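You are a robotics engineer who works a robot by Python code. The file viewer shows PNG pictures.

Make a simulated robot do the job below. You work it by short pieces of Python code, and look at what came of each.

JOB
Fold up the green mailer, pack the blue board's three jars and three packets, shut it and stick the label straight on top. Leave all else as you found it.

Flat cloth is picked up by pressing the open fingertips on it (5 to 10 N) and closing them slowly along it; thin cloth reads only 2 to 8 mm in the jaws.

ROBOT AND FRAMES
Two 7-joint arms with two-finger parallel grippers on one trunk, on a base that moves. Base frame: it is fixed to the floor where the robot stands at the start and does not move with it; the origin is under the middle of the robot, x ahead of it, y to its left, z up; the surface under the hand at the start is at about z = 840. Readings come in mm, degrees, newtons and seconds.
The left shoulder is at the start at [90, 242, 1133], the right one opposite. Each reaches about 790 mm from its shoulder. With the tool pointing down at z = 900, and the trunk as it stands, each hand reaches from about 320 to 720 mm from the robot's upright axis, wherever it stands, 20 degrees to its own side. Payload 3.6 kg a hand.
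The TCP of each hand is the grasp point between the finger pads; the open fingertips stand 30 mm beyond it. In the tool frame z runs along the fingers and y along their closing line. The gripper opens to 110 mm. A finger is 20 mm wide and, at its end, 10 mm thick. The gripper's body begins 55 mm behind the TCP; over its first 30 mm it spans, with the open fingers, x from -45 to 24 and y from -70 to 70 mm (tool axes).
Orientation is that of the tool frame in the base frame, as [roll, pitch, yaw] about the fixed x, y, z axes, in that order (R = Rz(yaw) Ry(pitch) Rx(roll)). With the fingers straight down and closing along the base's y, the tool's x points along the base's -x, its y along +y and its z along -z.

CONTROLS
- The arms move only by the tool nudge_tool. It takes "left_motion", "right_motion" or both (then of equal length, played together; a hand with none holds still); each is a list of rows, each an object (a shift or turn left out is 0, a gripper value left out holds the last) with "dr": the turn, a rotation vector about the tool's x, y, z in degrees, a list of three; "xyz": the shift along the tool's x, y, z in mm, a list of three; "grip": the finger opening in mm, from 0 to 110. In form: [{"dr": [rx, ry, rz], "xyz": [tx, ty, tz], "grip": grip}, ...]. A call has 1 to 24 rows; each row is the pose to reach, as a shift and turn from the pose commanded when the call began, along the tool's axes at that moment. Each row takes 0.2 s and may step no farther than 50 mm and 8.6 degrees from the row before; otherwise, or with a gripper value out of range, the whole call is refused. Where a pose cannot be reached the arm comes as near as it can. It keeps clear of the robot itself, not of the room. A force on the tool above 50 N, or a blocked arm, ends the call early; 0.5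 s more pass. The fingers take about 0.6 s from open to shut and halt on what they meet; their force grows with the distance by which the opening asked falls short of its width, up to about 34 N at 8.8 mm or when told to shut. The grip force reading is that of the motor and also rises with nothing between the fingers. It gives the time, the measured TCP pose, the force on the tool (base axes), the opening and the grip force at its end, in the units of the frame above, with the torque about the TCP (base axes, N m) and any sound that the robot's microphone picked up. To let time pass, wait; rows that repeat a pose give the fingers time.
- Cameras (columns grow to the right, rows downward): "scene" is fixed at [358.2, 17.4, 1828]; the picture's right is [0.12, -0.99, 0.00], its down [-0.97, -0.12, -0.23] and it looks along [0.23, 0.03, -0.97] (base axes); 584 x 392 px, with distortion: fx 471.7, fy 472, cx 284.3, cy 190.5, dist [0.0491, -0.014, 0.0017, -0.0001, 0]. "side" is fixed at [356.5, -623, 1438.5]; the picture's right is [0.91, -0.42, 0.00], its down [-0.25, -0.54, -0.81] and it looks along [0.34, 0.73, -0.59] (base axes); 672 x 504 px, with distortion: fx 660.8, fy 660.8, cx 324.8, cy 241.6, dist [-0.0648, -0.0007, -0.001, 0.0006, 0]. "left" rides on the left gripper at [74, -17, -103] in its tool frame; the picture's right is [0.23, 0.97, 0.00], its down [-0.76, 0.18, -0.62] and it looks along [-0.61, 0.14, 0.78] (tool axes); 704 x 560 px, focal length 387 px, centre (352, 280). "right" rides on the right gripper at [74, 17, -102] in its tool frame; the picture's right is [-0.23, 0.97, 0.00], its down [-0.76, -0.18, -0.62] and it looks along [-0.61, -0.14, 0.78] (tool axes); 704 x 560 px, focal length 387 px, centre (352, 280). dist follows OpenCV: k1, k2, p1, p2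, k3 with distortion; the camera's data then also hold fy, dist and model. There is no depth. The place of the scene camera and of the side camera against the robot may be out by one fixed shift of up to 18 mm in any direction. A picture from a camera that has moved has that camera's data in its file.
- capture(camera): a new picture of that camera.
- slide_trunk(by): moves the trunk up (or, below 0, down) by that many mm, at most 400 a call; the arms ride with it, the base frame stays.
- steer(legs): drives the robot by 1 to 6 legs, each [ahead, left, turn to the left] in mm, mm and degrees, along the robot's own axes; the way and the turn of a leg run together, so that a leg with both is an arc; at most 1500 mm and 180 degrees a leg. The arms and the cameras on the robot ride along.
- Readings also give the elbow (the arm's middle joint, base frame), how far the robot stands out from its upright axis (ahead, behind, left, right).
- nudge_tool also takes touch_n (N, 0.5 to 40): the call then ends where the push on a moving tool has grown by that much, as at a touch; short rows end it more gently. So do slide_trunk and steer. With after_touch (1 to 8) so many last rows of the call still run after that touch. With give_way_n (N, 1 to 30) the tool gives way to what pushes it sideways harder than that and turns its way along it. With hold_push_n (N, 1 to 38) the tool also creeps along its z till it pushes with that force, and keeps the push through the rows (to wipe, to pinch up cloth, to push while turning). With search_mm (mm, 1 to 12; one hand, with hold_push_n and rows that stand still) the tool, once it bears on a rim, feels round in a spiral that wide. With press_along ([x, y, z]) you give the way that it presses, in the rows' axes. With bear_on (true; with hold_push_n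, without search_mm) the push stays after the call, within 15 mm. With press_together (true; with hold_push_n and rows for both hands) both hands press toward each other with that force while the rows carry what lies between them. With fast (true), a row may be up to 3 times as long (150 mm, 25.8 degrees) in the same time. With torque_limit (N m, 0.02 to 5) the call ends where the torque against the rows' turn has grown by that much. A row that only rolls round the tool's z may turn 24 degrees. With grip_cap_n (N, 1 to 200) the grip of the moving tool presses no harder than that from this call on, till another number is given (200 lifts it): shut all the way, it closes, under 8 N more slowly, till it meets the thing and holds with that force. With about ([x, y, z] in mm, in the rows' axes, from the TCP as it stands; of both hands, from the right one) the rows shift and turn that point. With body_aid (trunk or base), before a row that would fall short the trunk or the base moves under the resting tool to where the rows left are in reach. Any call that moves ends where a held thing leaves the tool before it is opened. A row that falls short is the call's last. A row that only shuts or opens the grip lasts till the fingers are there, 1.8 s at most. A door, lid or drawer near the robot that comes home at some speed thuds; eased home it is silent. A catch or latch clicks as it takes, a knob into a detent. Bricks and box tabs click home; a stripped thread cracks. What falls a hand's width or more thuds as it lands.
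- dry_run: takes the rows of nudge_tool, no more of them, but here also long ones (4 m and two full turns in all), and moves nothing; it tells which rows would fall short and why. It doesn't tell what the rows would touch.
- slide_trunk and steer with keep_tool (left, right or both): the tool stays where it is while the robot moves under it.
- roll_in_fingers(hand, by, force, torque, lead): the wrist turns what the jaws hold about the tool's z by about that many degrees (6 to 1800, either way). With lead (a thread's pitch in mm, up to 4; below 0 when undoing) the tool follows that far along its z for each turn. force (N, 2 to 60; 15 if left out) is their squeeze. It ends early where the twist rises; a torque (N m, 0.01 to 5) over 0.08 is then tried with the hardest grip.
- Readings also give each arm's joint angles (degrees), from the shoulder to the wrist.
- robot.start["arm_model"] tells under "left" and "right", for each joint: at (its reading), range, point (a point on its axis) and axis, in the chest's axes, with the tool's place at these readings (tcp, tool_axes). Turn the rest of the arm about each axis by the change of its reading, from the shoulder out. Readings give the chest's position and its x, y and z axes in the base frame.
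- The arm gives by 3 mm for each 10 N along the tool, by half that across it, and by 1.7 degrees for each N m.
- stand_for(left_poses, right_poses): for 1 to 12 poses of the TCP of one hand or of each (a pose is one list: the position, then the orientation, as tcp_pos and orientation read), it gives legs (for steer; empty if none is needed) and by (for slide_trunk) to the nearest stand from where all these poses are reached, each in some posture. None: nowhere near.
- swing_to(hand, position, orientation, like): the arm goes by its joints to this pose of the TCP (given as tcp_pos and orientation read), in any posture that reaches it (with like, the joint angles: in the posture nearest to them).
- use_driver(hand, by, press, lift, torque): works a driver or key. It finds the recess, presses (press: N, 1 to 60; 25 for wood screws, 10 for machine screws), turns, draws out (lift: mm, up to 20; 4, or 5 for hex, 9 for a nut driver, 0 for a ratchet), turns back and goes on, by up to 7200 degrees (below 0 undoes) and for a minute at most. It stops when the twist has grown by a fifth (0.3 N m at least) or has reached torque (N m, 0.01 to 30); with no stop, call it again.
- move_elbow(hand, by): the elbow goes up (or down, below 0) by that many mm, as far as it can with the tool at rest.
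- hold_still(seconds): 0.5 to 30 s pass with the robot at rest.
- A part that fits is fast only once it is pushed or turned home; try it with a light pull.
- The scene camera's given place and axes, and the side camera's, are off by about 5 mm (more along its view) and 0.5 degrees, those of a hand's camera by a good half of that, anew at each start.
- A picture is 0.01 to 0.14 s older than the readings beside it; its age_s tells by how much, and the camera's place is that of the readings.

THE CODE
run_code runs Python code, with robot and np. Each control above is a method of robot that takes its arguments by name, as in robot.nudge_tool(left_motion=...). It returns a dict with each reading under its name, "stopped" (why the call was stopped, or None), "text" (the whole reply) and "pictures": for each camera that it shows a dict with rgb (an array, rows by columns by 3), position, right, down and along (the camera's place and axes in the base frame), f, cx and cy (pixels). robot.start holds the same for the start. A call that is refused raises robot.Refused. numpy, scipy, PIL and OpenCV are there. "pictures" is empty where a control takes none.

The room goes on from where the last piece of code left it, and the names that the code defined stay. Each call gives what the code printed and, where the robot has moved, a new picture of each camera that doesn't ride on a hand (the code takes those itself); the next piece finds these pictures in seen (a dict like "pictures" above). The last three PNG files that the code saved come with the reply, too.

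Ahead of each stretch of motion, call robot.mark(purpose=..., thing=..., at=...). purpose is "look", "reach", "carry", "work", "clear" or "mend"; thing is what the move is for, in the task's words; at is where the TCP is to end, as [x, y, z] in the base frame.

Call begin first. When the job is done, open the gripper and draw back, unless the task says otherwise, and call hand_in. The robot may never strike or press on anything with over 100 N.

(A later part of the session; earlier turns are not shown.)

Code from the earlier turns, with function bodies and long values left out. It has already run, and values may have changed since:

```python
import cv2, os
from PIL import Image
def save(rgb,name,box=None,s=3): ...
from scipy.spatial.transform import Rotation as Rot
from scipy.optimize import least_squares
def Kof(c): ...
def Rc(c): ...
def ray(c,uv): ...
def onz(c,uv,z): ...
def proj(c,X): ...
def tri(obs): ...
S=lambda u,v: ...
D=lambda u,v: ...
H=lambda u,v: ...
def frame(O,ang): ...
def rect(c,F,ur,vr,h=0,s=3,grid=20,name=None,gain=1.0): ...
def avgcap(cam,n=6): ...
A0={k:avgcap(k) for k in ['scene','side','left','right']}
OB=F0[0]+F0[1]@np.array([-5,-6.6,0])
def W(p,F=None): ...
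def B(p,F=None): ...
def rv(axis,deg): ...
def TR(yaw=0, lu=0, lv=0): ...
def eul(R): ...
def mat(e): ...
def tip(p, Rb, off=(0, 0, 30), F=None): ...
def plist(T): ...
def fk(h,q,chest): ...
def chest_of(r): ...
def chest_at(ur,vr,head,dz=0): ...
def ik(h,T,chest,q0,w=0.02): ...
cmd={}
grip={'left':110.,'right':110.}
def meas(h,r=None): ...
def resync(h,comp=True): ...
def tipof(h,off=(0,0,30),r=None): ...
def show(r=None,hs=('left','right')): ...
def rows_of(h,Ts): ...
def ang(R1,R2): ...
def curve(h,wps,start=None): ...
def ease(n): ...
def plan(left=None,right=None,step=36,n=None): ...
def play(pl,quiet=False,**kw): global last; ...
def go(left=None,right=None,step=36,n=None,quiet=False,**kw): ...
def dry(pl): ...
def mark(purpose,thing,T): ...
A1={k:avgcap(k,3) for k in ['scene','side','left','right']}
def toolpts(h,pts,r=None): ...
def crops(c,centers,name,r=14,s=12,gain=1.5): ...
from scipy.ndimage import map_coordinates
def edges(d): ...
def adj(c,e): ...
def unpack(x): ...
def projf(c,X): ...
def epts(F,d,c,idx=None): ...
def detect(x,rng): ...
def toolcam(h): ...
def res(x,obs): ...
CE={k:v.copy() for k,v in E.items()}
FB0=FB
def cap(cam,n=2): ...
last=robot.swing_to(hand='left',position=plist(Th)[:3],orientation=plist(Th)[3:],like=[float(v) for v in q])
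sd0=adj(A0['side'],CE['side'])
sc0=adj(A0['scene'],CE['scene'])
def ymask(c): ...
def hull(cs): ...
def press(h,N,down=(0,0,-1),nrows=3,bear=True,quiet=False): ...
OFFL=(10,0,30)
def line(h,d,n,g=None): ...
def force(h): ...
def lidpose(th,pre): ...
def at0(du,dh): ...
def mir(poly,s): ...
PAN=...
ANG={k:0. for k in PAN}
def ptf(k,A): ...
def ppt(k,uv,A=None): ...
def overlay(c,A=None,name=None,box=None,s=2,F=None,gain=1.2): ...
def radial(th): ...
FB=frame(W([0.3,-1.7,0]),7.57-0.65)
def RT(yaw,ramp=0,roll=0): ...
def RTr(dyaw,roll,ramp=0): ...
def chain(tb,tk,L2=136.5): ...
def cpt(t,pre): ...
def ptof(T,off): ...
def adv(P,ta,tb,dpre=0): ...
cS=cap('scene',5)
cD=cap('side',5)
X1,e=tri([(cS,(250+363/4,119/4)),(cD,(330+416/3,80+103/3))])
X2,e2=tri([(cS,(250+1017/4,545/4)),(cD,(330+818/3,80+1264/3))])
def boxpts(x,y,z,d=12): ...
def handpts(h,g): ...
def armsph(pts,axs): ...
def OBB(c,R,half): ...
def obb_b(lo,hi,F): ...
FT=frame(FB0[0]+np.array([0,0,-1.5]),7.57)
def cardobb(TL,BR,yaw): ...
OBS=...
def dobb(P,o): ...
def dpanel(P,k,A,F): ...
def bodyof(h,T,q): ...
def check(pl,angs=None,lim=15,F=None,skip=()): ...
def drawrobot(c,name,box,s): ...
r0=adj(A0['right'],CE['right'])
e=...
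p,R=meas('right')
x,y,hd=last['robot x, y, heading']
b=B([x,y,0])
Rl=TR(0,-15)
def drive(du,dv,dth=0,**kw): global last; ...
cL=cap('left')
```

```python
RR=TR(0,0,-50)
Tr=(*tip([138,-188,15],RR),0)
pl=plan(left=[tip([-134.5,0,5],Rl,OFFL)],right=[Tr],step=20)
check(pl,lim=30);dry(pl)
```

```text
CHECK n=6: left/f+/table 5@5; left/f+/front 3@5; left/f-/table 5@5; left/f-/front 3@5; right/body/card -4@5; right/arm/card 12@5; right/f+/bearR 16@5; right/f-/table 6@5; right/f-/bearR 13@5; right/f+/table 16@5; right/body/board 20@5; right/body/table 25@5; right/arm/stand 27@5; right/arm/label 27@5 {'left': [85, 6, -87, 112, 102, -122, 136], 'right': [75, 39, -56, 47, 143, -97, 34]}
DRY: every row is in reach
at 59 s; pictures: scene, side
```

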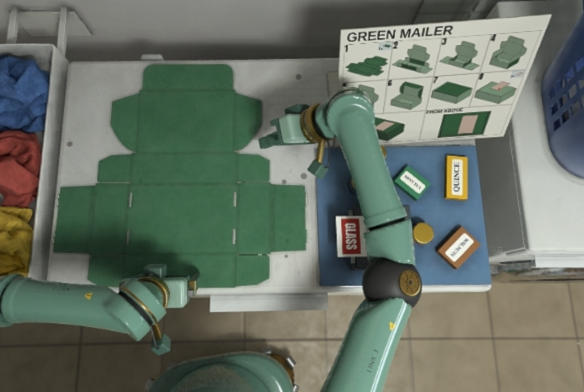

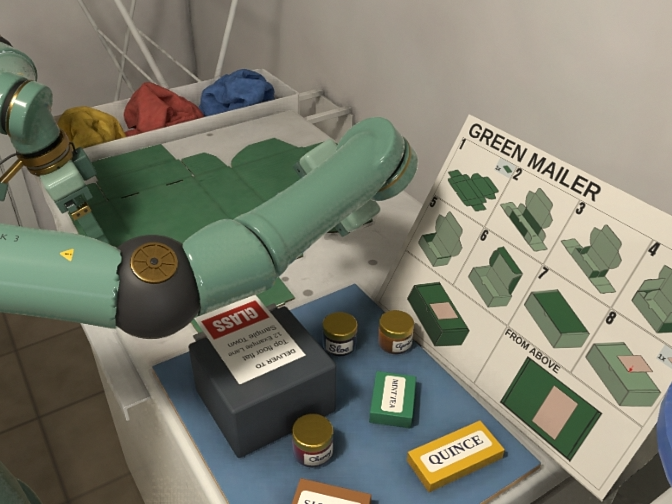

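```python
RR=rv([0,0,1],-12)@TR(0,0,-50)
Tr=(*tip([134,-172,15],RR),0)
mark('work','green mailer (pull to the table edge)',tip([-193,0,0],Rl,OFFL))
go(left=[tip([-134.5,0,5],Rl,OFFL)],step=10,quiet=True)
play({'left':line('left',[0,0,-8],10)},touch_n=2.5,quiet=True);print(last['stopped'],tipof('left',OFFL))
PL=ptof(cmd['left'],OFFL);Rl=FB[1].T@cmd['left'][1]
pl=plan(left=[tip(PL+[0,0,-1.6],Rl,OFFL),tip(PL+[-6,0,-1.8],Rl,OFFL),tip(PL+[-40,0,-1.8],Rl,OFFL),tip(PL+[-58,0,-2.5],Rl,OFFL)],n=10)
play(pl);print(tipof('left',OFFL))
cL=cap('left');overlay(cL,name='a.png',s=1.6,F=frame(W([-58,0,0]),6.92));
```

```text
stopped in row 5 (left hand): the force on the tool changed by as much as was asked; the commanded pose now lies on the row's line, as far along as the tool got [-133.5   -0.6    1.6]
t 64.7 stopped: None
   left tip [-183.6   -1.2    1.2] z [0.26, 0.0, -0.97] F [-0.1  0.5  0. ] w 99.0 gf 0.1 q [87, 5, -92, 121, 104, -123, 149] dcmd [-1.7 -0.6 -0.5]
   right tip [ 138.3 -167.8   68.2] z [-0.01, 0.71, -0.7] F [0.8 0.5 0.3] w 0.1 gf 26.3 q [80, 40, -56, 55, 139, -100, 32] dcmd [-0.2 -0.1  0.5]
   >> left joints allow a turn about the tool's z of: [330.0, -20.0] | stops so far: 1, the hardest at 76 N
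[-193.3   -1.2   -1.4]
at 65 s; pictures: scene, side, a.png
```

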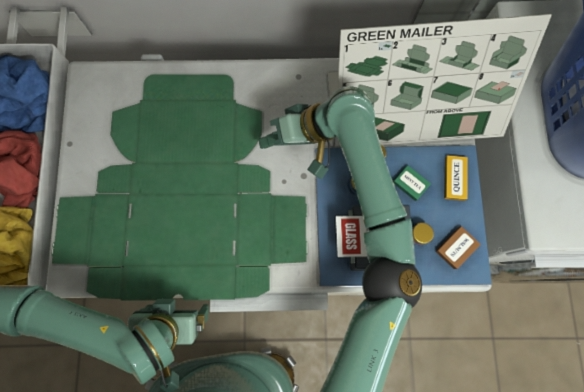

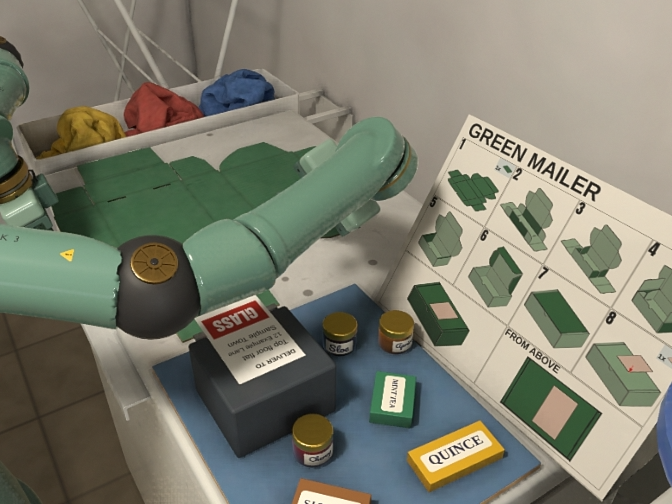

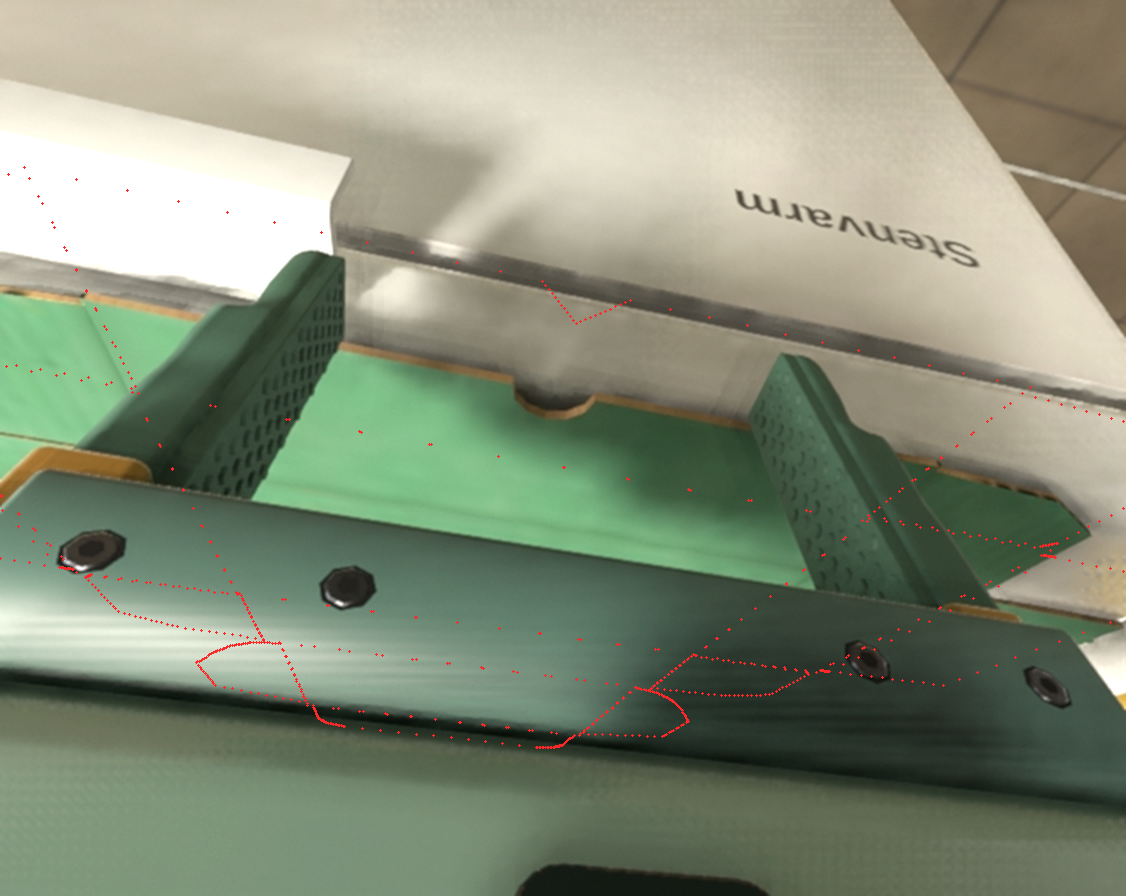

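```python
def samples(A,F,panels=None):
    X=[];Nn=[];Tn=[];K=[]
    for k,(par,hp,ax,poly) in PAN.items():
        if par is None or (panels and k not in panels) or k.startswith('sp'): continue
        R,t=ptf(k,A);poly=np.array(poly,float);cen=poly.mean(0)
        for a,b in zip(poly,np.roll(poly,-1,0)):
            L=np.linalg.norm(b-a)
            if L<15: continue
            e=(b-a)/L;n=np.array([-e[1],e[0]]);n*=np.sign(n@((a+b)/2-cen))
            m=max(2,int(L/9))
            for s in np.linspace(4/L,1-4/L,m):
                p=a+(b-a)*s;X.append(R@[p[0],p[1],0]+t);Nn.append(R@[n[0],n[1],0]);Tn.append(R@[e[0],e[1],0]);K.append((k,p,n))
    return np.array(X)@F[1].T+F[0],np.array(Nn)@F[1].T,np.array(Tn)@F[1].T,K
_free={}
def freemask(panels):
    key=tuple(panels or ())
    if key not in _free:
        Z={k:0 for k in PAN};F=frame([0,0,0],0);X,Nn,Tn,K=samples(Z,F,panels);Y=X+Nn*1.0
        _free[key]=np.min([dpanel(Y,k,Z,F) for k in PAN],0)>-0.3
    return _free[key]
def fitbox(cs,angs=(),pose=True,panels=None,rngs=(8,3,2),apply=True,wp=6):
    global FB
    yaw0=np.degrees(np.arctan2(FB[1][1,0],FB[1][0,0]));fm=freemask(panels)
    def st(x):
        A=dict(ANG);A.update({k:ANG[k]+x[3+i] for i,k in enumerate(angs)});return A,frame(W([x[0],x[1],0]),yaw0+x[2])
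    def pn(c,X,Nn,Tn):
        p=projf(c,X);t=projf(c,X+Tn)-p;t/=np.linalg.norm(t,axis=1)[:,None];n=np.stack([-t[:,1],t[:,0]],1);return p,n*np.sign(((projf(c,X+Nn)-p)*n).sum(1))[:,None]
    x=np.zeros(3+len(angs))
    for rng in rngs:
        X,Nn,Tn,K=samples(*st(x),panels);obs=[]
        for c in cs:
            p,n=pn(c,X,Nn,Tn);im=c['rgb'].astype(float);z=(X-c['position'])@Rc(c)[2];I=[];Q=[]
            for j in np.where(fm&(z>30))[0]:
                r=rng*c['f']/z[j]+2;s=np.arange(-r,r,0.25);q=p[j]+s[:,None]*n[j]
                if q.min()<3 or q[:,0].max()>im.shape[1]-3 or q[:,1].max()>im.shape[0]-3: continue
                v=np.stack([map_coordinates(im[...,ch],[q[:,1]-.5,q[:,0]-.5],order=1) for ch in range(3)],1);a=v[:3].mean(0);b=v[-3:].mean(0)
                if not(a[1]>1.25*a[0] and a[1]>1.2*a[2] and b[1]<1.12*b[0] and b[0]>a[0]+20): continue
                gr=np.gradient(v[:,0]);m=gr.argmax();w=np.clip(gr[max(m-5,0):m+6],0,None)**2
                I.append(j);Q.append(p[j]+n[j]*(w@s[max(m-5,0):m+6]/w.sum()-0.4*c['f']/z[j]))
            obs.append((np.array(I,int),np.array(Q),z))
        def f(x):
            X,Nn,Tn,K=samples(*st(x),panels);r=[x[:3]*(np.array([1,1,2])/wp if pose else 1000),x[3:]/30]
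            for c,(I,Q,z) in zip(cs,obs):
                if len(I):
                    p,n=pn(c,X[I],Nn[I],Tn[I]);e=((Q-p)*n).sum(1)/np.hypot(0.5,1.0*c['f']/z[I]);r.append(np.sign(e)*np.sqrt(np.log1p(e*e)))
            return np.concatenate(r)
        x=least_squares(f,x,max_nfev=12,diff_step=1e-3,x_scale=1.0,method='trf').x if 0 else least_squares(f,x,max_nfev=12).x
    A,F=st(x);print('fit',[len(o[0]) for o in obs],'d',x[:3].round(2),'centre',B(F[0],FT)[:2],'yaw',round(yaw0+x[2]-7.57,2),{k:round(A[k],1) for k in angs},'rms %.2f'%np.sqrt(np.mean(f(x)**2)))
    if apply: FB=F;ANG.update(A)
FB=frame(W([-25,0,0]),6.92)
cS=cap('scene',4);fitbox([cS]);fitbox([cL],apply=False)
overlay(cL,name='a.png',s=1.6);
```

```text
fit [187] d [ 0.6  0.8 -0.1] centre [-24.1  -0.7] yaw -0.77 {} rms 0.35
fit [26] d [ 1.5  4.6 -0.1] centre [-22.5   3.9] yaw -0.87 {} rms 0.49
at 65 s; pictures: a.png
```

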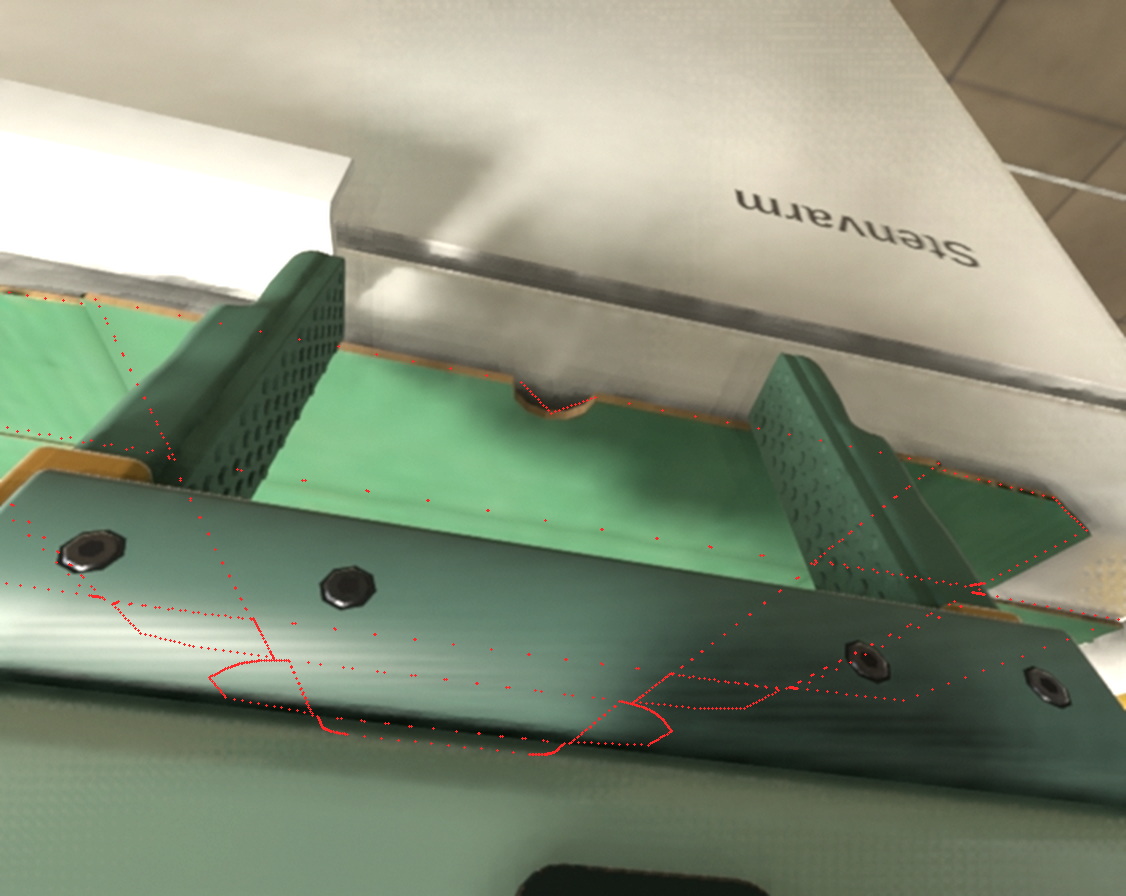

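```python
Rl=TR(0,-15);h0=PL[2]
mark('work','green mailer (tip it over the table edge)',tip([-150,0,-6],Rl,OFFL))
pl=plan(left=[tip([-165,0,9],Rl,OFFL),tip([-120,0,11],Rl,OFFL),tip([-108,0,5],Rl,OFFL)],n=5)
pl['left']+=[tip([u,0,h0+dh],Rl,OFFL) for u,dh in [(-108,0.3),(-108,-1.5),(-108,-2.4),(-111,-2.4),(-117,-2.4),(-123,-2.5),(-129,-3),(-135,-3.8),(-141,-4.8),(-146,-5.8),(-150,-6.6),(-150,-6.6),(-150,-6.6)]]
play(pl);print(tipof('left',OFFL))
cL=cap('left');save(cL['rgb'],'a.png',None,1.5);cR=cap('right');save(cR['rgb'],'b.png',None,1.5)
```

```text
t 68.4 stopped: None
   left tip [-140.4   -0.2   -0.1] z [0.26, 0.0, -0.97] F [ 1.7 -0.5  7.2] w 99.0 gf 0.0 q [86, 6, -91, 118, 102, -122, 144] dcmd [-0.2 -0.3  2.3]
   right tip [ 162.8 -168.    68.2] z [-0.01, 0.71, -0.7] F [-0.1  0.1  0. ] w 0.1 gf 26.7 q [80, 40, -56, 55, 139, -100, 32] dcmd [-0.5  0.2  0.5]
   >> left joints allow a turn about the tool's z of: [330.0, -30.0] | stops so far: 1, the hardest at 76 N
[-150.1   -0.2   -2.7]
at 69 s; pictures: scene, side, a.png, b.png
```

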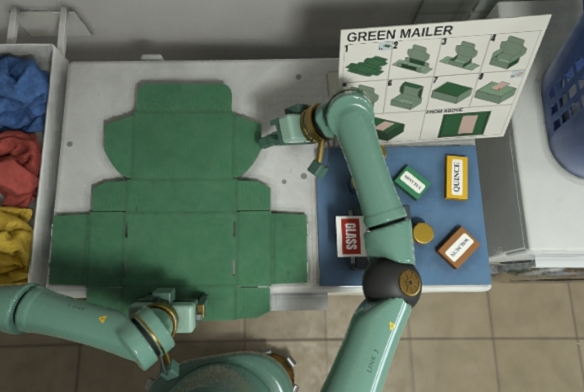

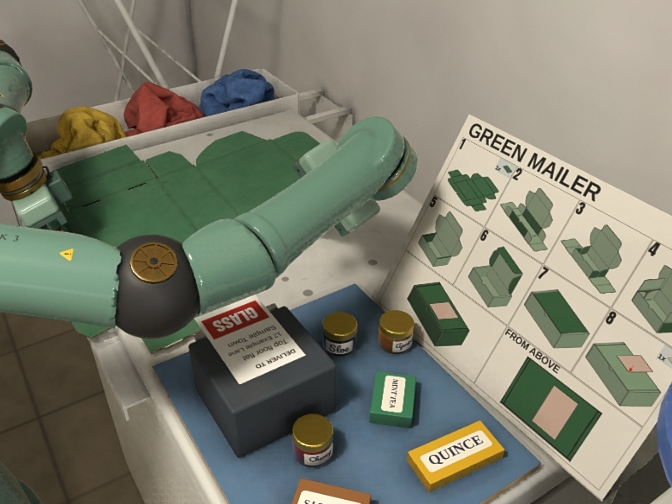

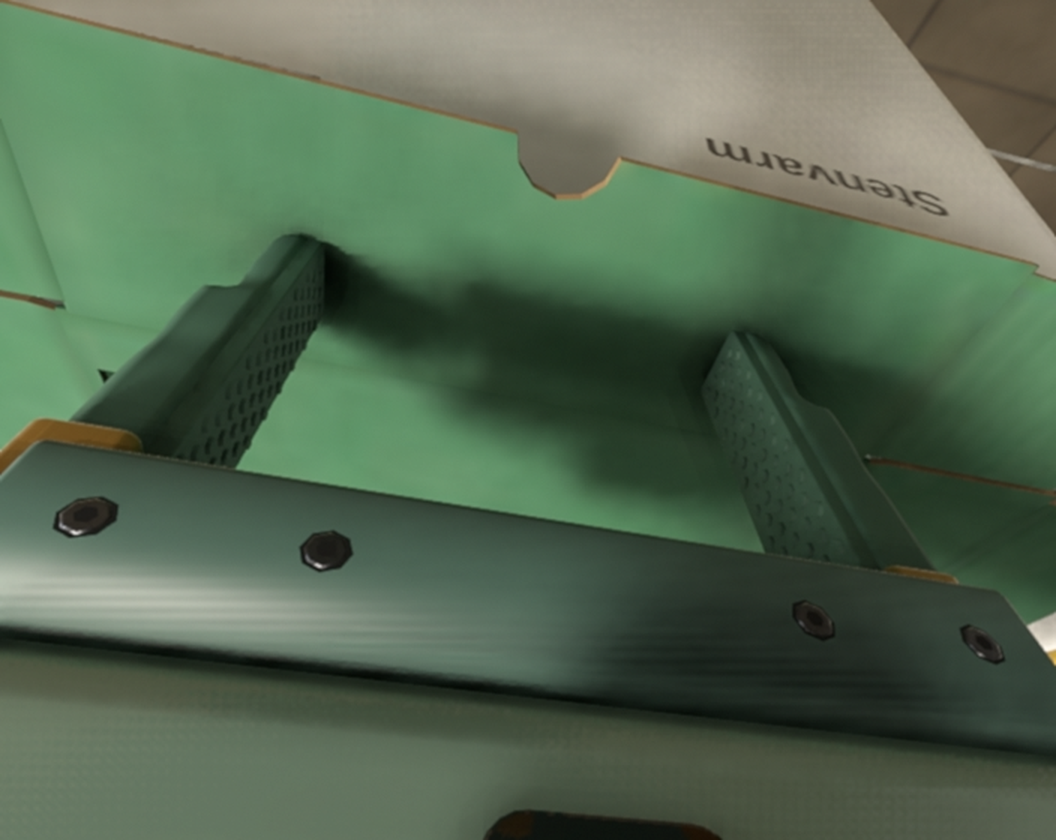

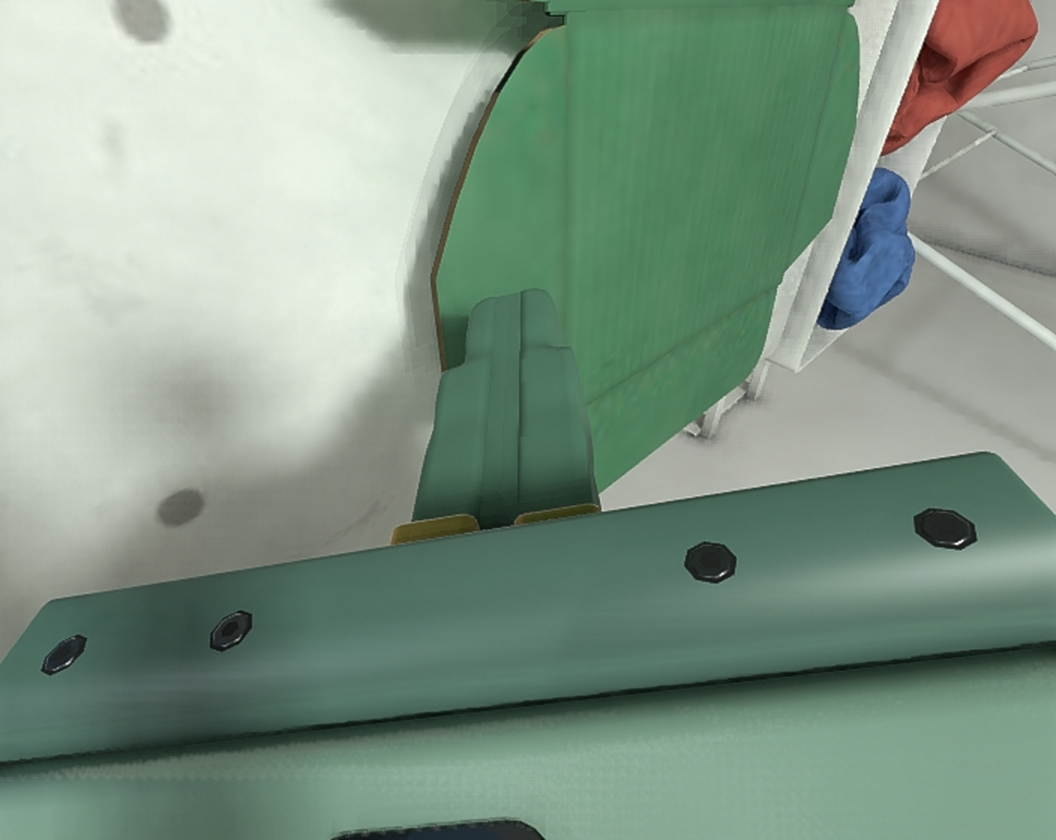

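```python
cS=cap('scene',4);cD=cap('side',4)
def tiltframe(x):
    R=FT[1]@rv([0,0,1],x[2])@rv([0,1,0],-x[4]);return (W([x[0],x[1],x[3]],FT),R)
def fitpts(obs,angs=(),pose=True,tilt=False,apply=True,sig=None):
    global FB
    b=B(FB[0],FT);e=Rot.from_matrix(FT[1].T@FB[1]).as_euler('ZYX',degrees=True);x0=np.array([b[0],b[1],e[0],b[2],-e[1]]+[ANG[k] for k in angs])
    def st(x):
        A=dict(ANG);A.update({k:x[5+i] for i,k in enumerate(angs)});return A,tiltframe(x)
    def f(x):
        A,F=st(x);r=[(x[:3]-x0[:3])/(8 if pose else .001),(x[3:5]-x0[3:5])/(20 if tilt else .001),(x[5:]-x0[5:])/(sig or 40)]
        for c,k,uv,px in obs:
            X=W(ppt(k,uv,A),F);z=(X-c['position'])@Rc(c)[2];r.append((projf(c,X)[0]-px)/np.hypot(.7,c['f']/z))
        return np.concatenate(r)
    s=least_squares(f,x0);A,F=st(s.x);print('pose',s.x[:5].round(1),{k:round(float(A[k]),1) for k in angs},'res',s.fun[5+len(angs):].round(1))
    if apply: FB=F;ANG.update(A)
save(cS['rgb'],'a.png',(30,60,330,340),4)
FB=tiltframe([-66,-1,-0.8,12,7])
overlay(cR,name='b.png',s=1.5);
```

```text
at 69 s; pictures: a.png, b.png
```

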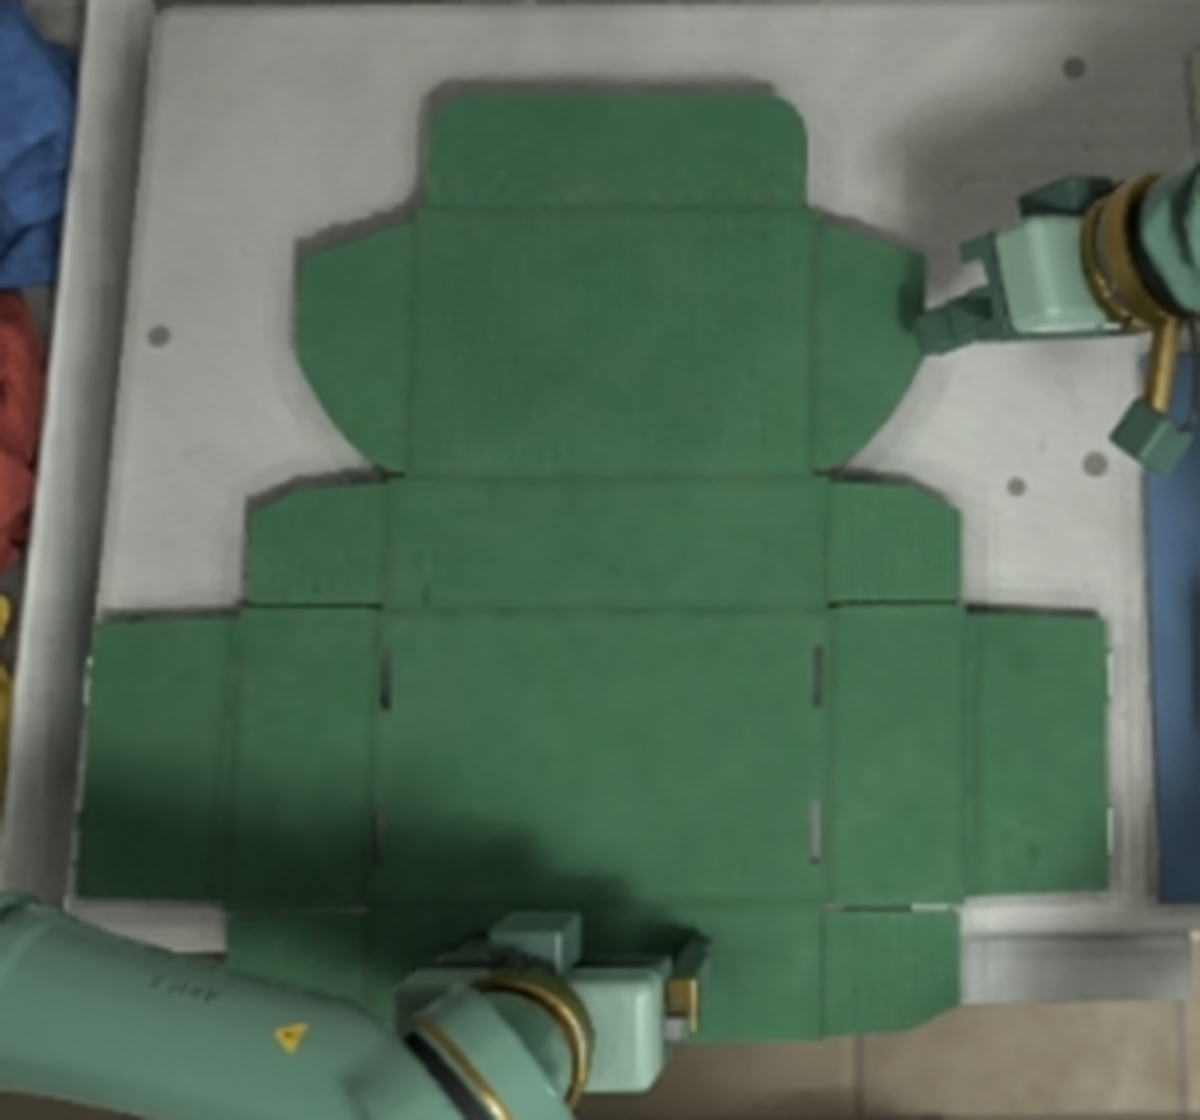

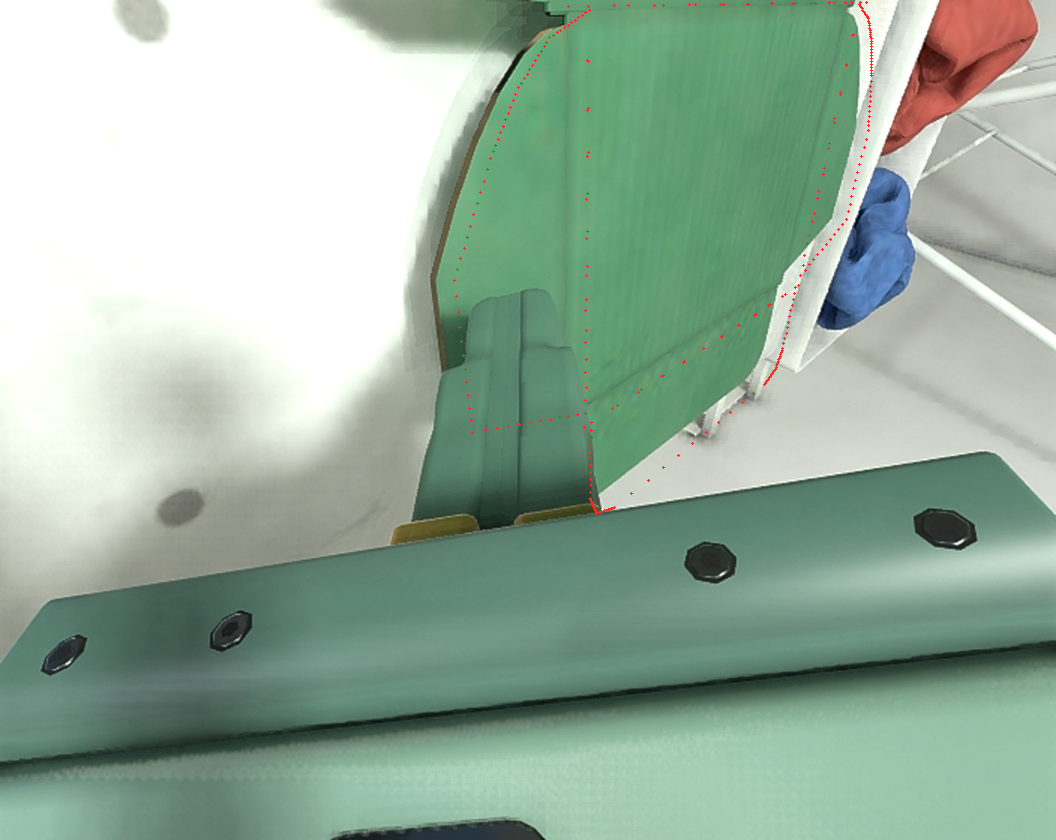

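```python
FB=tiltframe([-66,-1,-0.8,9.5,6.3]);FF=frame(W([-66,-1,0],FT),7.57-0.8)   # FF: the blank lying flat here
RR=rv([0,0,1],-12)@TR(0,0,-50)
wr=[(*tip([195,-180,48],rv([0,0,1],-13)@TR(5,0,-48),F=FF),0),(*tip([193,-175,18],RR,F=FF),0),(*tip([195,-164,12],RR,F=FF),0),(*tip([200,-138,12],RR,F=FF),0)]
pl=plan(right=wr,step=16);n=len(pl['right']);p,R=cmd['left']
pl['left']=[(p+np.array([0,0,-1.6*min(1,(i+1)/3)]),R) for i in range(n)]
check(pl,lim=25);dry(pl)
```

```text
CHECK n=14: left/f+/table -1@2; left/f+/base 15@0; left/f+/front 0@0; left/f-/table -1@2; left/f-/handle 10@2; left/f-/base 15@0; left/f-/front 0@0; right/f+/dustR -1@13; right/f-/dustR 2@13; right/f-/table 3@11; right/f+/table 13@11; right/body/table 22@11; right/body/board 19@10; right/body/card 23@10; right/arm/stand 17@13; right/arm/label 15@13 {'right': [69, 44, -57, 69, 129, -73, 47], 'left': [85, 6, -91, 118, 101, -122, 144]}
DRY: every row is in reach
at 69 s; pictures: scene, side
```

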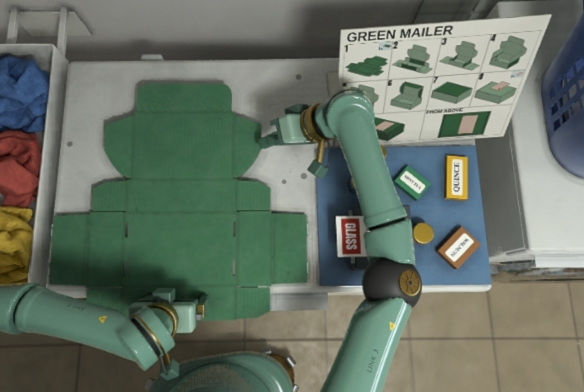

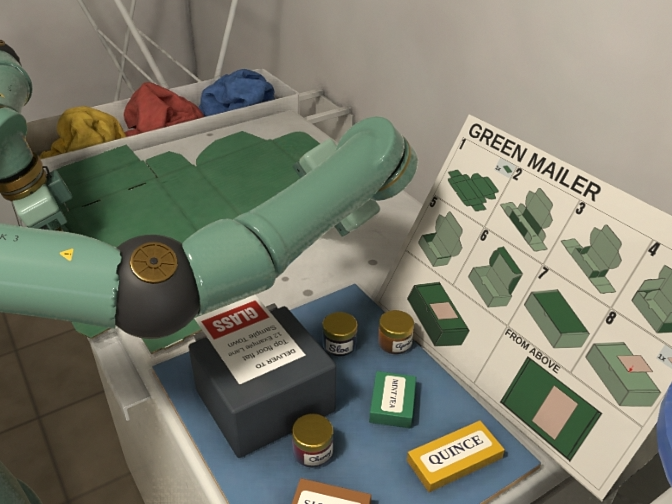

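```python
mark('reach','lid of the mailer (under its flap)',wr[-1])
print(B(last['right_elbow'],FT))
last=robot.move_elbow(hand='right',by=45);print(B(last['right_elbow'],FT),last['stopped'])
check(pl,lim=25)
play({h:v[:9] for h,v in pl.items()});print(B(last['right_elbow'],FT))
cR=cap('right');save(cR['rgb'],'b.png',None,1.5)
```

```text
[-148.4 -384.8  202.9]
[-146.3 -393.9  247.5] None
CHECK n=14: left/f+/table -1@2; left/f+/base 15@0; left/f+/front 0@0; left/f-/table -1@2; left/f-/handle 10@2; left/f-/base 15@0; left/f-/front 0@0; right/f+/dustR -1@13; right/f-/dustR 2@13; right/f-/table 3@11; right/f+/table 13@11; right/body/table 22@11; right/body/board 19@10; right/body/card 23@10 {'right': [87, 47, -90, 68, 149, -59, 34], 'left': [85, 6, -91, 118, 101, -122, 143]}
t 71.9 stopped: None
   left tip [-100.3    1.1    0.9] z [0.15, 0.0, -0.99] F [ 1.1  4.3 10.2] w 99.0 gf 0.1 q [85, 6, -91, 118, 102, -122, 144] dcmd [-1.   0.2  3.5]
   right tip [ 197.7 -181.5   11.6] z [0.1, 0.73, -0.68] F [-0.7  0.6  0.5] w 0.1 gf 26.1 q [85, 54, -81, 72, 144, -66, 38] dcmd [ 0.6 -1.8 -1. ]
   >> left joints allow a turn about the tool's z of: [330.0, -30.0] | right joints allow a turn about the tool's z of: [150.0, -230.0] | stops so far: 1, the hardest at 76 N
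[-185.  -439.9  227.1]
at 72 s; pictures: scene, side, b.png
```

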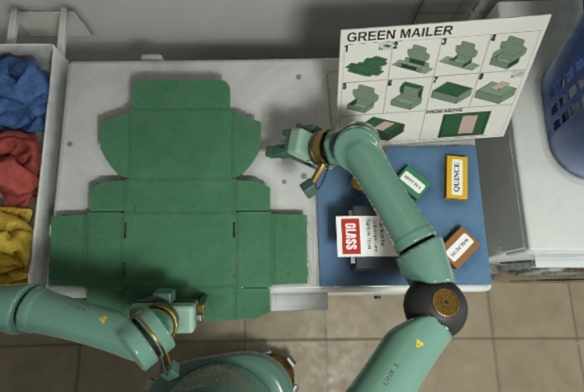

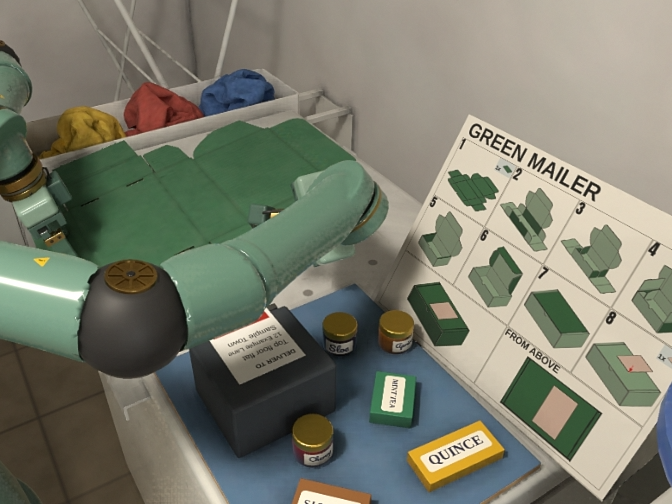

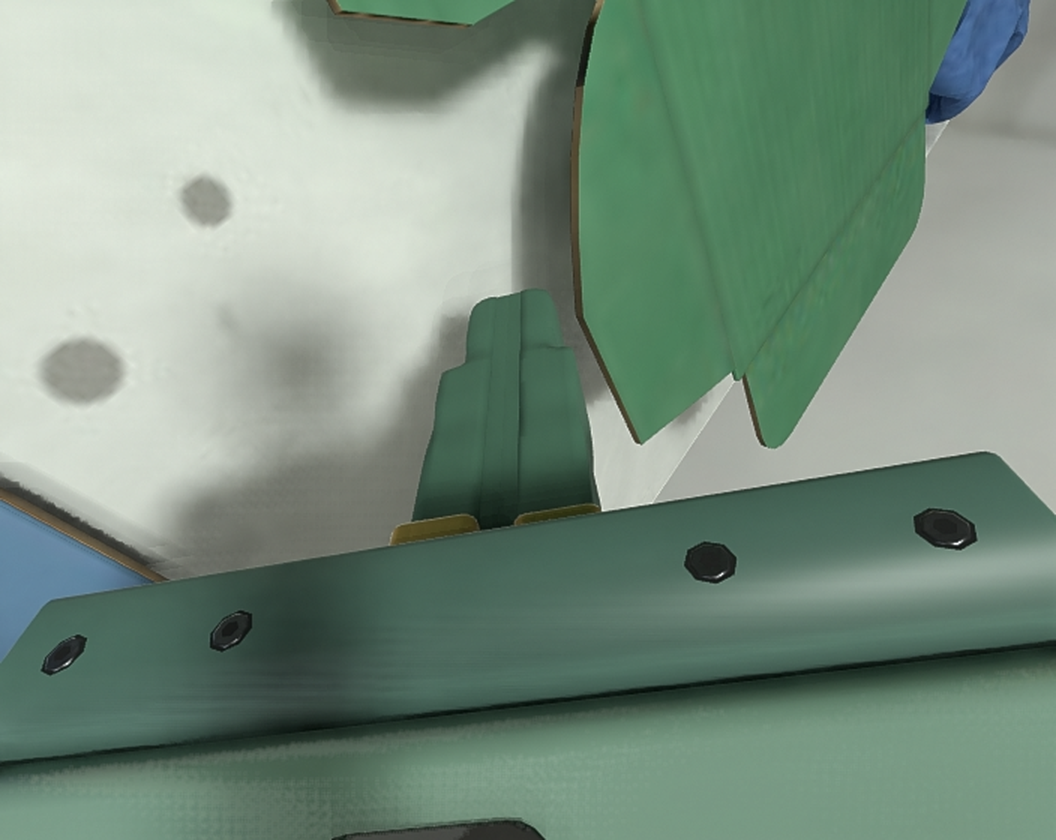

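```python
play({'right':pl['right'][9:]})
FB=FF
Rh=TR(0,-38)
wl=[(*tip([-108,0,6],TR(0,-16),OFFL),100),(*tip([-90,0,24],TR(0,-23),OFFL),100),(*tip([-52,0,24],TR(0,-35),OFFL),100),(*tip([-40,0,12],Rh,OFFL),100)]
pl=plan(left=wl,step=18);check(pl,lim=20);dry(pl)
cR=cap('right');save(cR['rgb'],'b.png',None,1.5)
```

```text
t 73.2 stopped: None
   left tip [-100.6    1.     0.7] z [0.15, 0.0, -0.99] F [1.2 1.1 8.9] w 99.0 gf 0.2 q [85, 6, -91, 118, 102, -122, 144] dcmd [-1.4  0.1  3.4]
   right tip [ 198.  -136.7  -17.4] z [0.09, 0.75, -0.66] F [ 0.1 -0.6  0.2] w 0.1 gf 26.5 q [82, 48, -81, 69, 142, -61, 39] dcmd [-1.2  1.3  2.1]
   >> right joints allow a turn about the tool's z of: [140.0, -230.0] | stops so far: 1, the hardest at 76 N
CHECK n=10: left/f+/table 4@0; left/f+/base 10@9; left/f+/front -1@0; left/f-/table 4@0; left/f-/handle 16@0; left/f-/base 10@9; left/f-/front -1@0 {'left': [86, 6, -96, 119, 80, -125, 146]}
DRY: every row is in reach
at 73 s; pictures: scene, side, b.png
```

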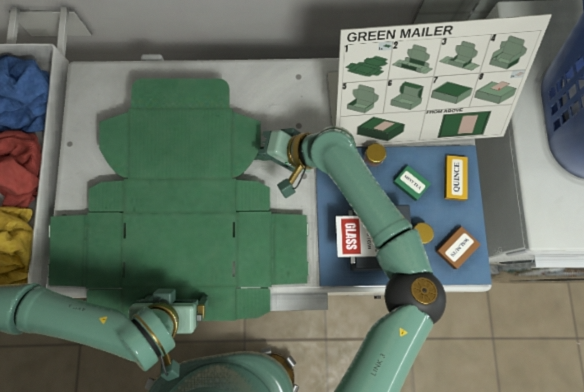

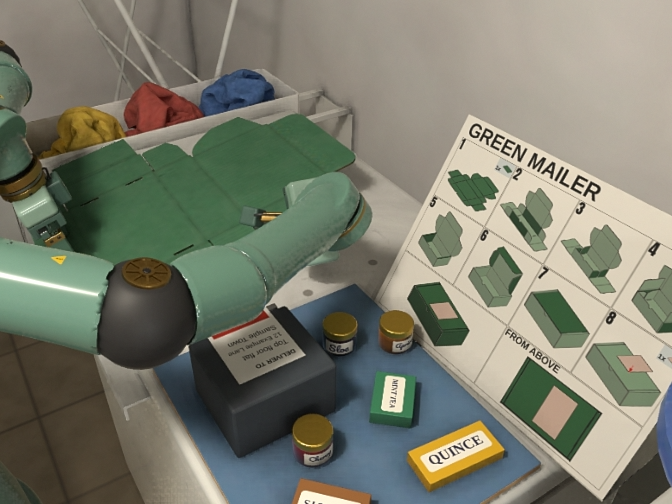

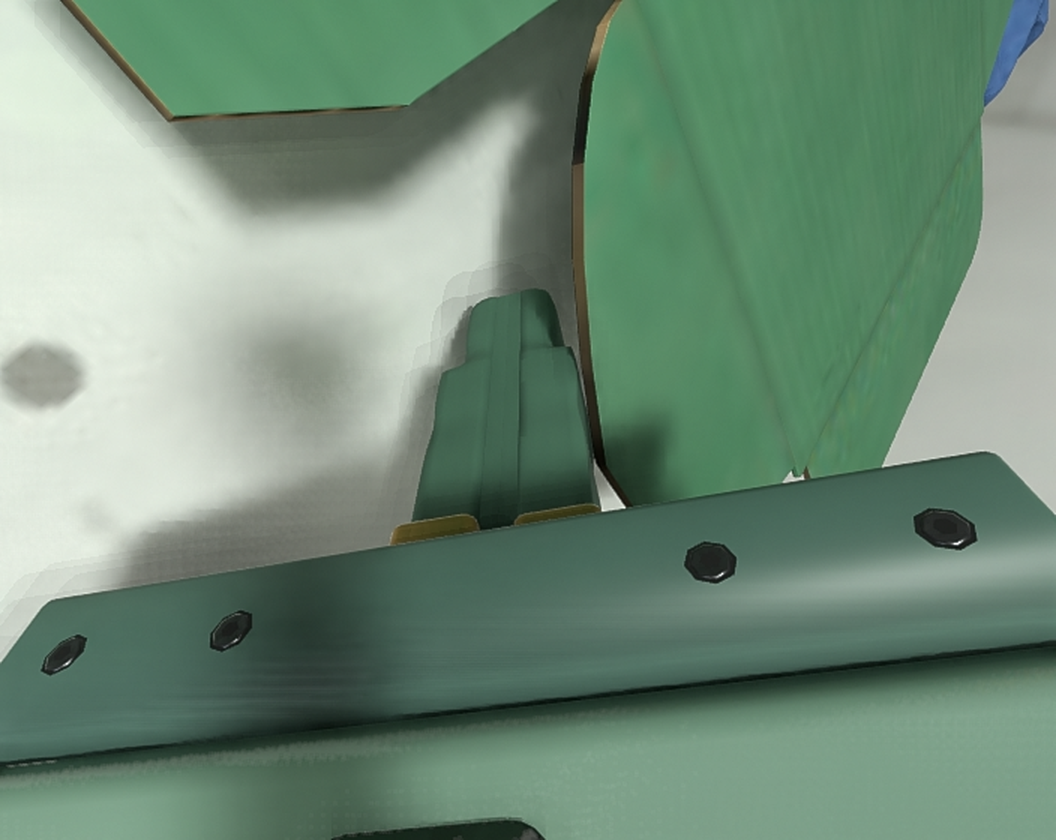

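```python
mark('reach','green mailer (hold the base down)',tip([-40,0,1.6],Rh,OFFL))
play(pl,quiet=True);press('left',18);print(tipof('left',OFFL))
cR=cap('right');cS=cap('scene',4);ANG['back']=8;ANG['lid']=3
fitbox([cS],angs=('back','lid'))
overlay(cR,name='b.png',s=1.5);
```

```text
t 76.6 stopped: None
   left tip [-31.9   1.    7.6] z [0.62, 0.0, -0.78] F [-0.8  2.5 13.8] w 99.2 gf 0.2 q [85, 6, -97, 118, 78, -125, 146] dcmd [-1.2  0.4  3.4]
   right tip [ 198.1 -137.2   12.9] z [0.16, 0.75, -0.64] F [-1.3 -0.1 -2.2] w 0.1 gf 26.4 q [82, 48, -81, 70, 142, -61, 39] dcmd [-2.   0.8  0.9]
   >> left joints allow a turn about the tool's z of: [330.0, -80.0] | stops so far: 1, the hardest at 76 N
[-39.7   0.9   1.3]
fit [149] d [2.1 6.2 2.7] centre [-63.8   5.1] yaw 1.89 {'back': np.float64(13.7), 'lid': np.float64(-3.2)} rms 0.70
at 77 s; pictures: scene, side, b.png
```

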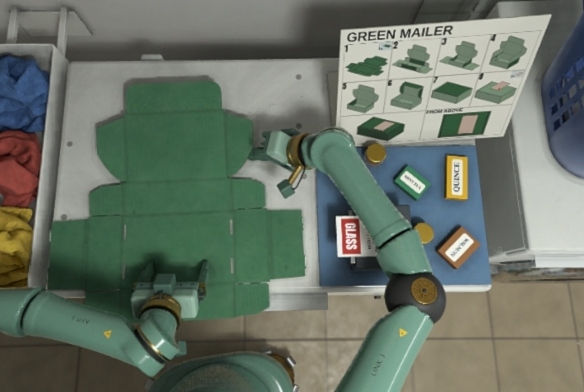

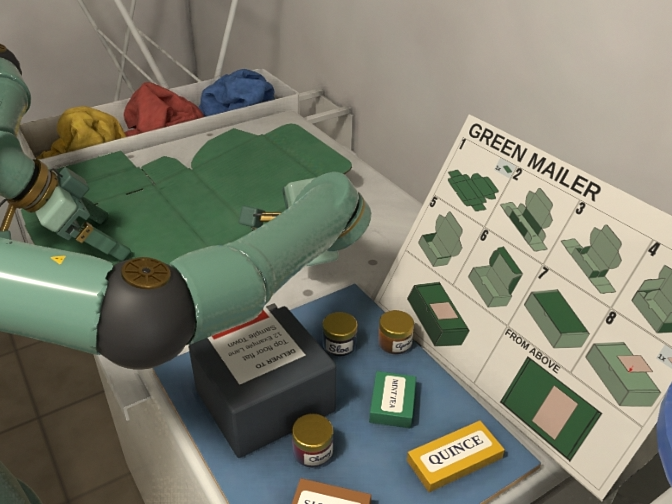

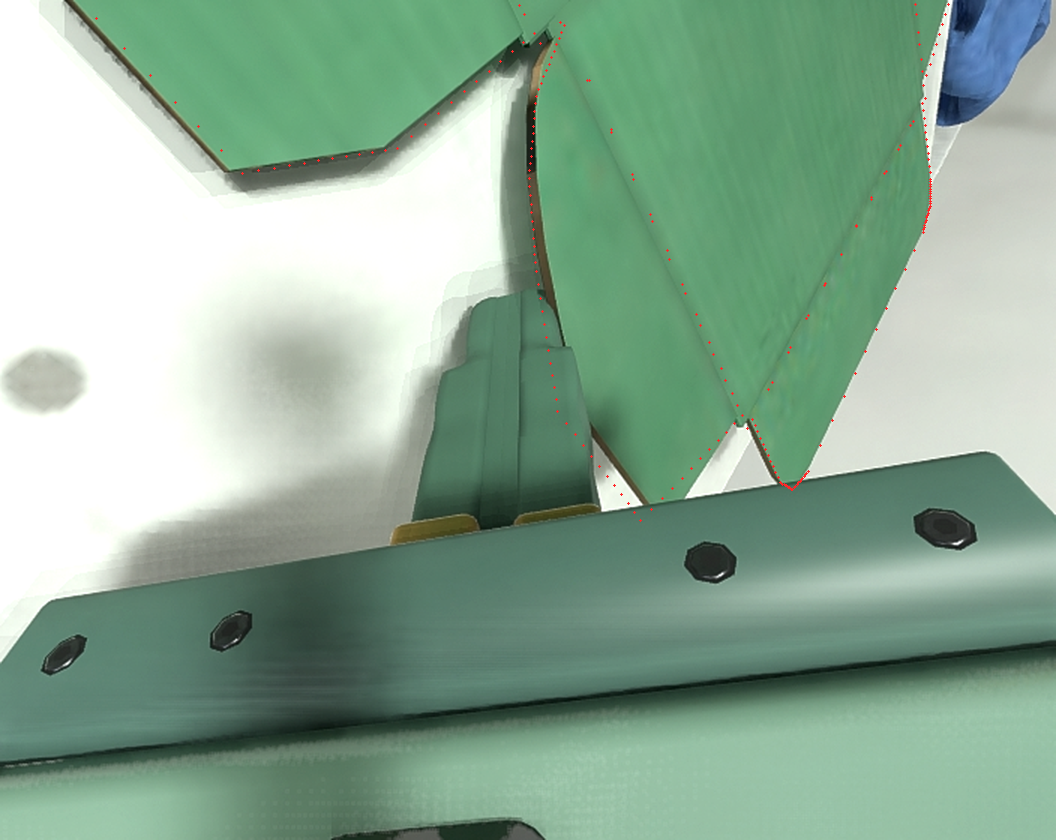

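```python
Tn=cmd['right'];Rn=FB[1].T@Tn[1];tp=ptof(Tn,(0,0,30));l0_=(tp[1]+157)/Rn[1,2];E0=tp-Rn[:,2]*l0_;print(tp,np.round(Rn[:,2],2).tolist(),l0_,E0)
def lidst(tb): return {'back':tb,'lid':0.45*min(tb,26)*min(1,max(0,(tb-8)/14)),'dustR':10*min(1,tb/25)}
def lidE(tb,s=58):
    A=dict(ANG);A.update(lidst(tb));R,t=ptf('dustR',A);return R@np.array([142+s,-157,-13.5])+t
def lidT(tb,lean,yaw,l,s=58,corr=(0,0,0)):
    Rb=rv([0,0,1],yaw)@TR(0,0,-lean);return (*tip(lidE(tb,s)+corr+Rb[:,2]*l,Rb),0)
print(lidE(13.7))
c0=E0-lidE(13.7)
seq=[(16,52,-14,l0_+1,.9),(20,57,-14,l0_+2,.7),(25,63,-13,l0_+4,.5),(31,69,-12,l0_+7,.3),(38,73,-11,l0_+11,.1),(45,74,-10,22,0),(51,74,-9,23,0),(55,74,-8,24,0),(55,74,-8,24,0)]
pl={'right':[lidT(a,b,c_,d_,corr=c0*k) for a,b,c_,d_,k in seq]}
check(pl,angs=[lidst(s[0]) for s in seq],lim=25);dry(pl)
```

```text
[ 190.9 -153.3   12. ] [0.19, 0.74, -0.64] 4.994193470786804 [ 190.  -157.    15.2]
[ 198.1 -158.    25.2]
CHECK n=9: left/f+/base -0@0; left/f-/base -0@0; left/f-/front 22@0; right/f+/table 21@0; right/f+/dustR -1@7; right/f-/table 11@0; right/f-/dustR 4@7; right/arm/stand 13@4; right/arm/label 12@4; right/arm/sloe 22@4 {'right': [69, 54, -61, 79, 162, -66, 26]}
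DRY: every row is in reach
at 77 s; pictures: scene, side
```

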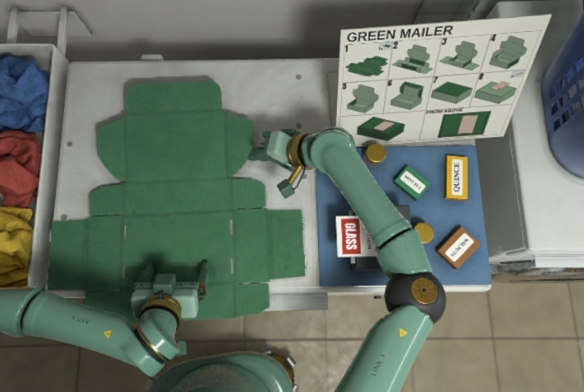

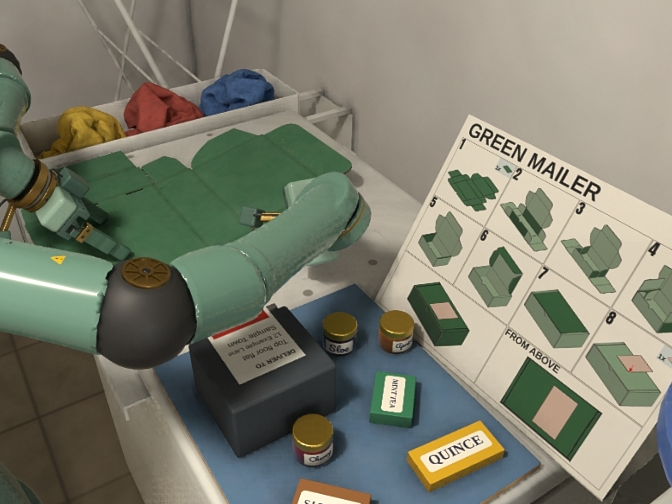

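```python
seq=[(16,52,-14,l0_+2,.9),(19,56,-14,l0_+5,.75),(23,60,-13,l0_+8,.55),(28,64,-12,l0_+11,.35),(34,67,-11,19,.15),(39,68,-10,21,0),(42,68,-10,22,0),(42,68,-10,22,0)]
pl={'right':[lidT(a,b,c_,d_,s=62,corr=c0*k) for a,b,c_,d_,k in seq]}
check(pl,angs=[lidst(s[0]) for s in seq],lim=25)
mark('work','lid and back wall of the mailer',lidT(120,60,0,30))
play(pl);print(B(last['right_elbow'],FT))
ANG.update(lidst(42));cR=cap('right');cS=cap('scene',4);cD=cap('side',3)
fitbox([cS,cD,cR],angs=('back','lid','dustR'),rngs=(12,5,2))
overlay(cR,name='b.png',s=1.5);
```

```text
CHECK n=8: left/f+/base -0@0; left/f-/base -0@0; left/f-/front 22@0; right/f+/table 22@0; right/f+/dustR -1@4; right/f-/table 11@0; right/f-/dustR 5@6 {'right': [76, 51, -69, 73, 159, -66, 28]}
t 78.4 stopped: None
   left tip [-35.1  -4.7   9.2] z [0.63, -0.02, -0.78] F [-1.3  1.1 19.9] w 99.2 gf 0.1 q [85, 5, -97, 118, 78, -125, 147] dcmd [-2.2 -0.8  5. ]
   right tip [ 167.2 -138.2   85.9] z [0.17, 0.91, -0.38] F [ 0.9 -1.2 -2.8] w 0.1 gf 26.2 q [68, 50, -56, 75, 150, -69, 35] dcmd [-1.   0.3  0. ]
   >> right joints allow a turn about the tool's z of: [140.0, -240.0] | stops so far: 1, the hardest at 76 N
[-193.5 -428.9  172.4]
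fit [61, 22, 6] d [0.6 0.1 0.4] centre [-63.3   5.3] yaw 2.3 {'back': np.float64(50.6), 'lid': np.float64(-3.1), 'dustR': np.float64(11.4)} rms 0.66
at 78 s; pictures: scene, side, b.png
```

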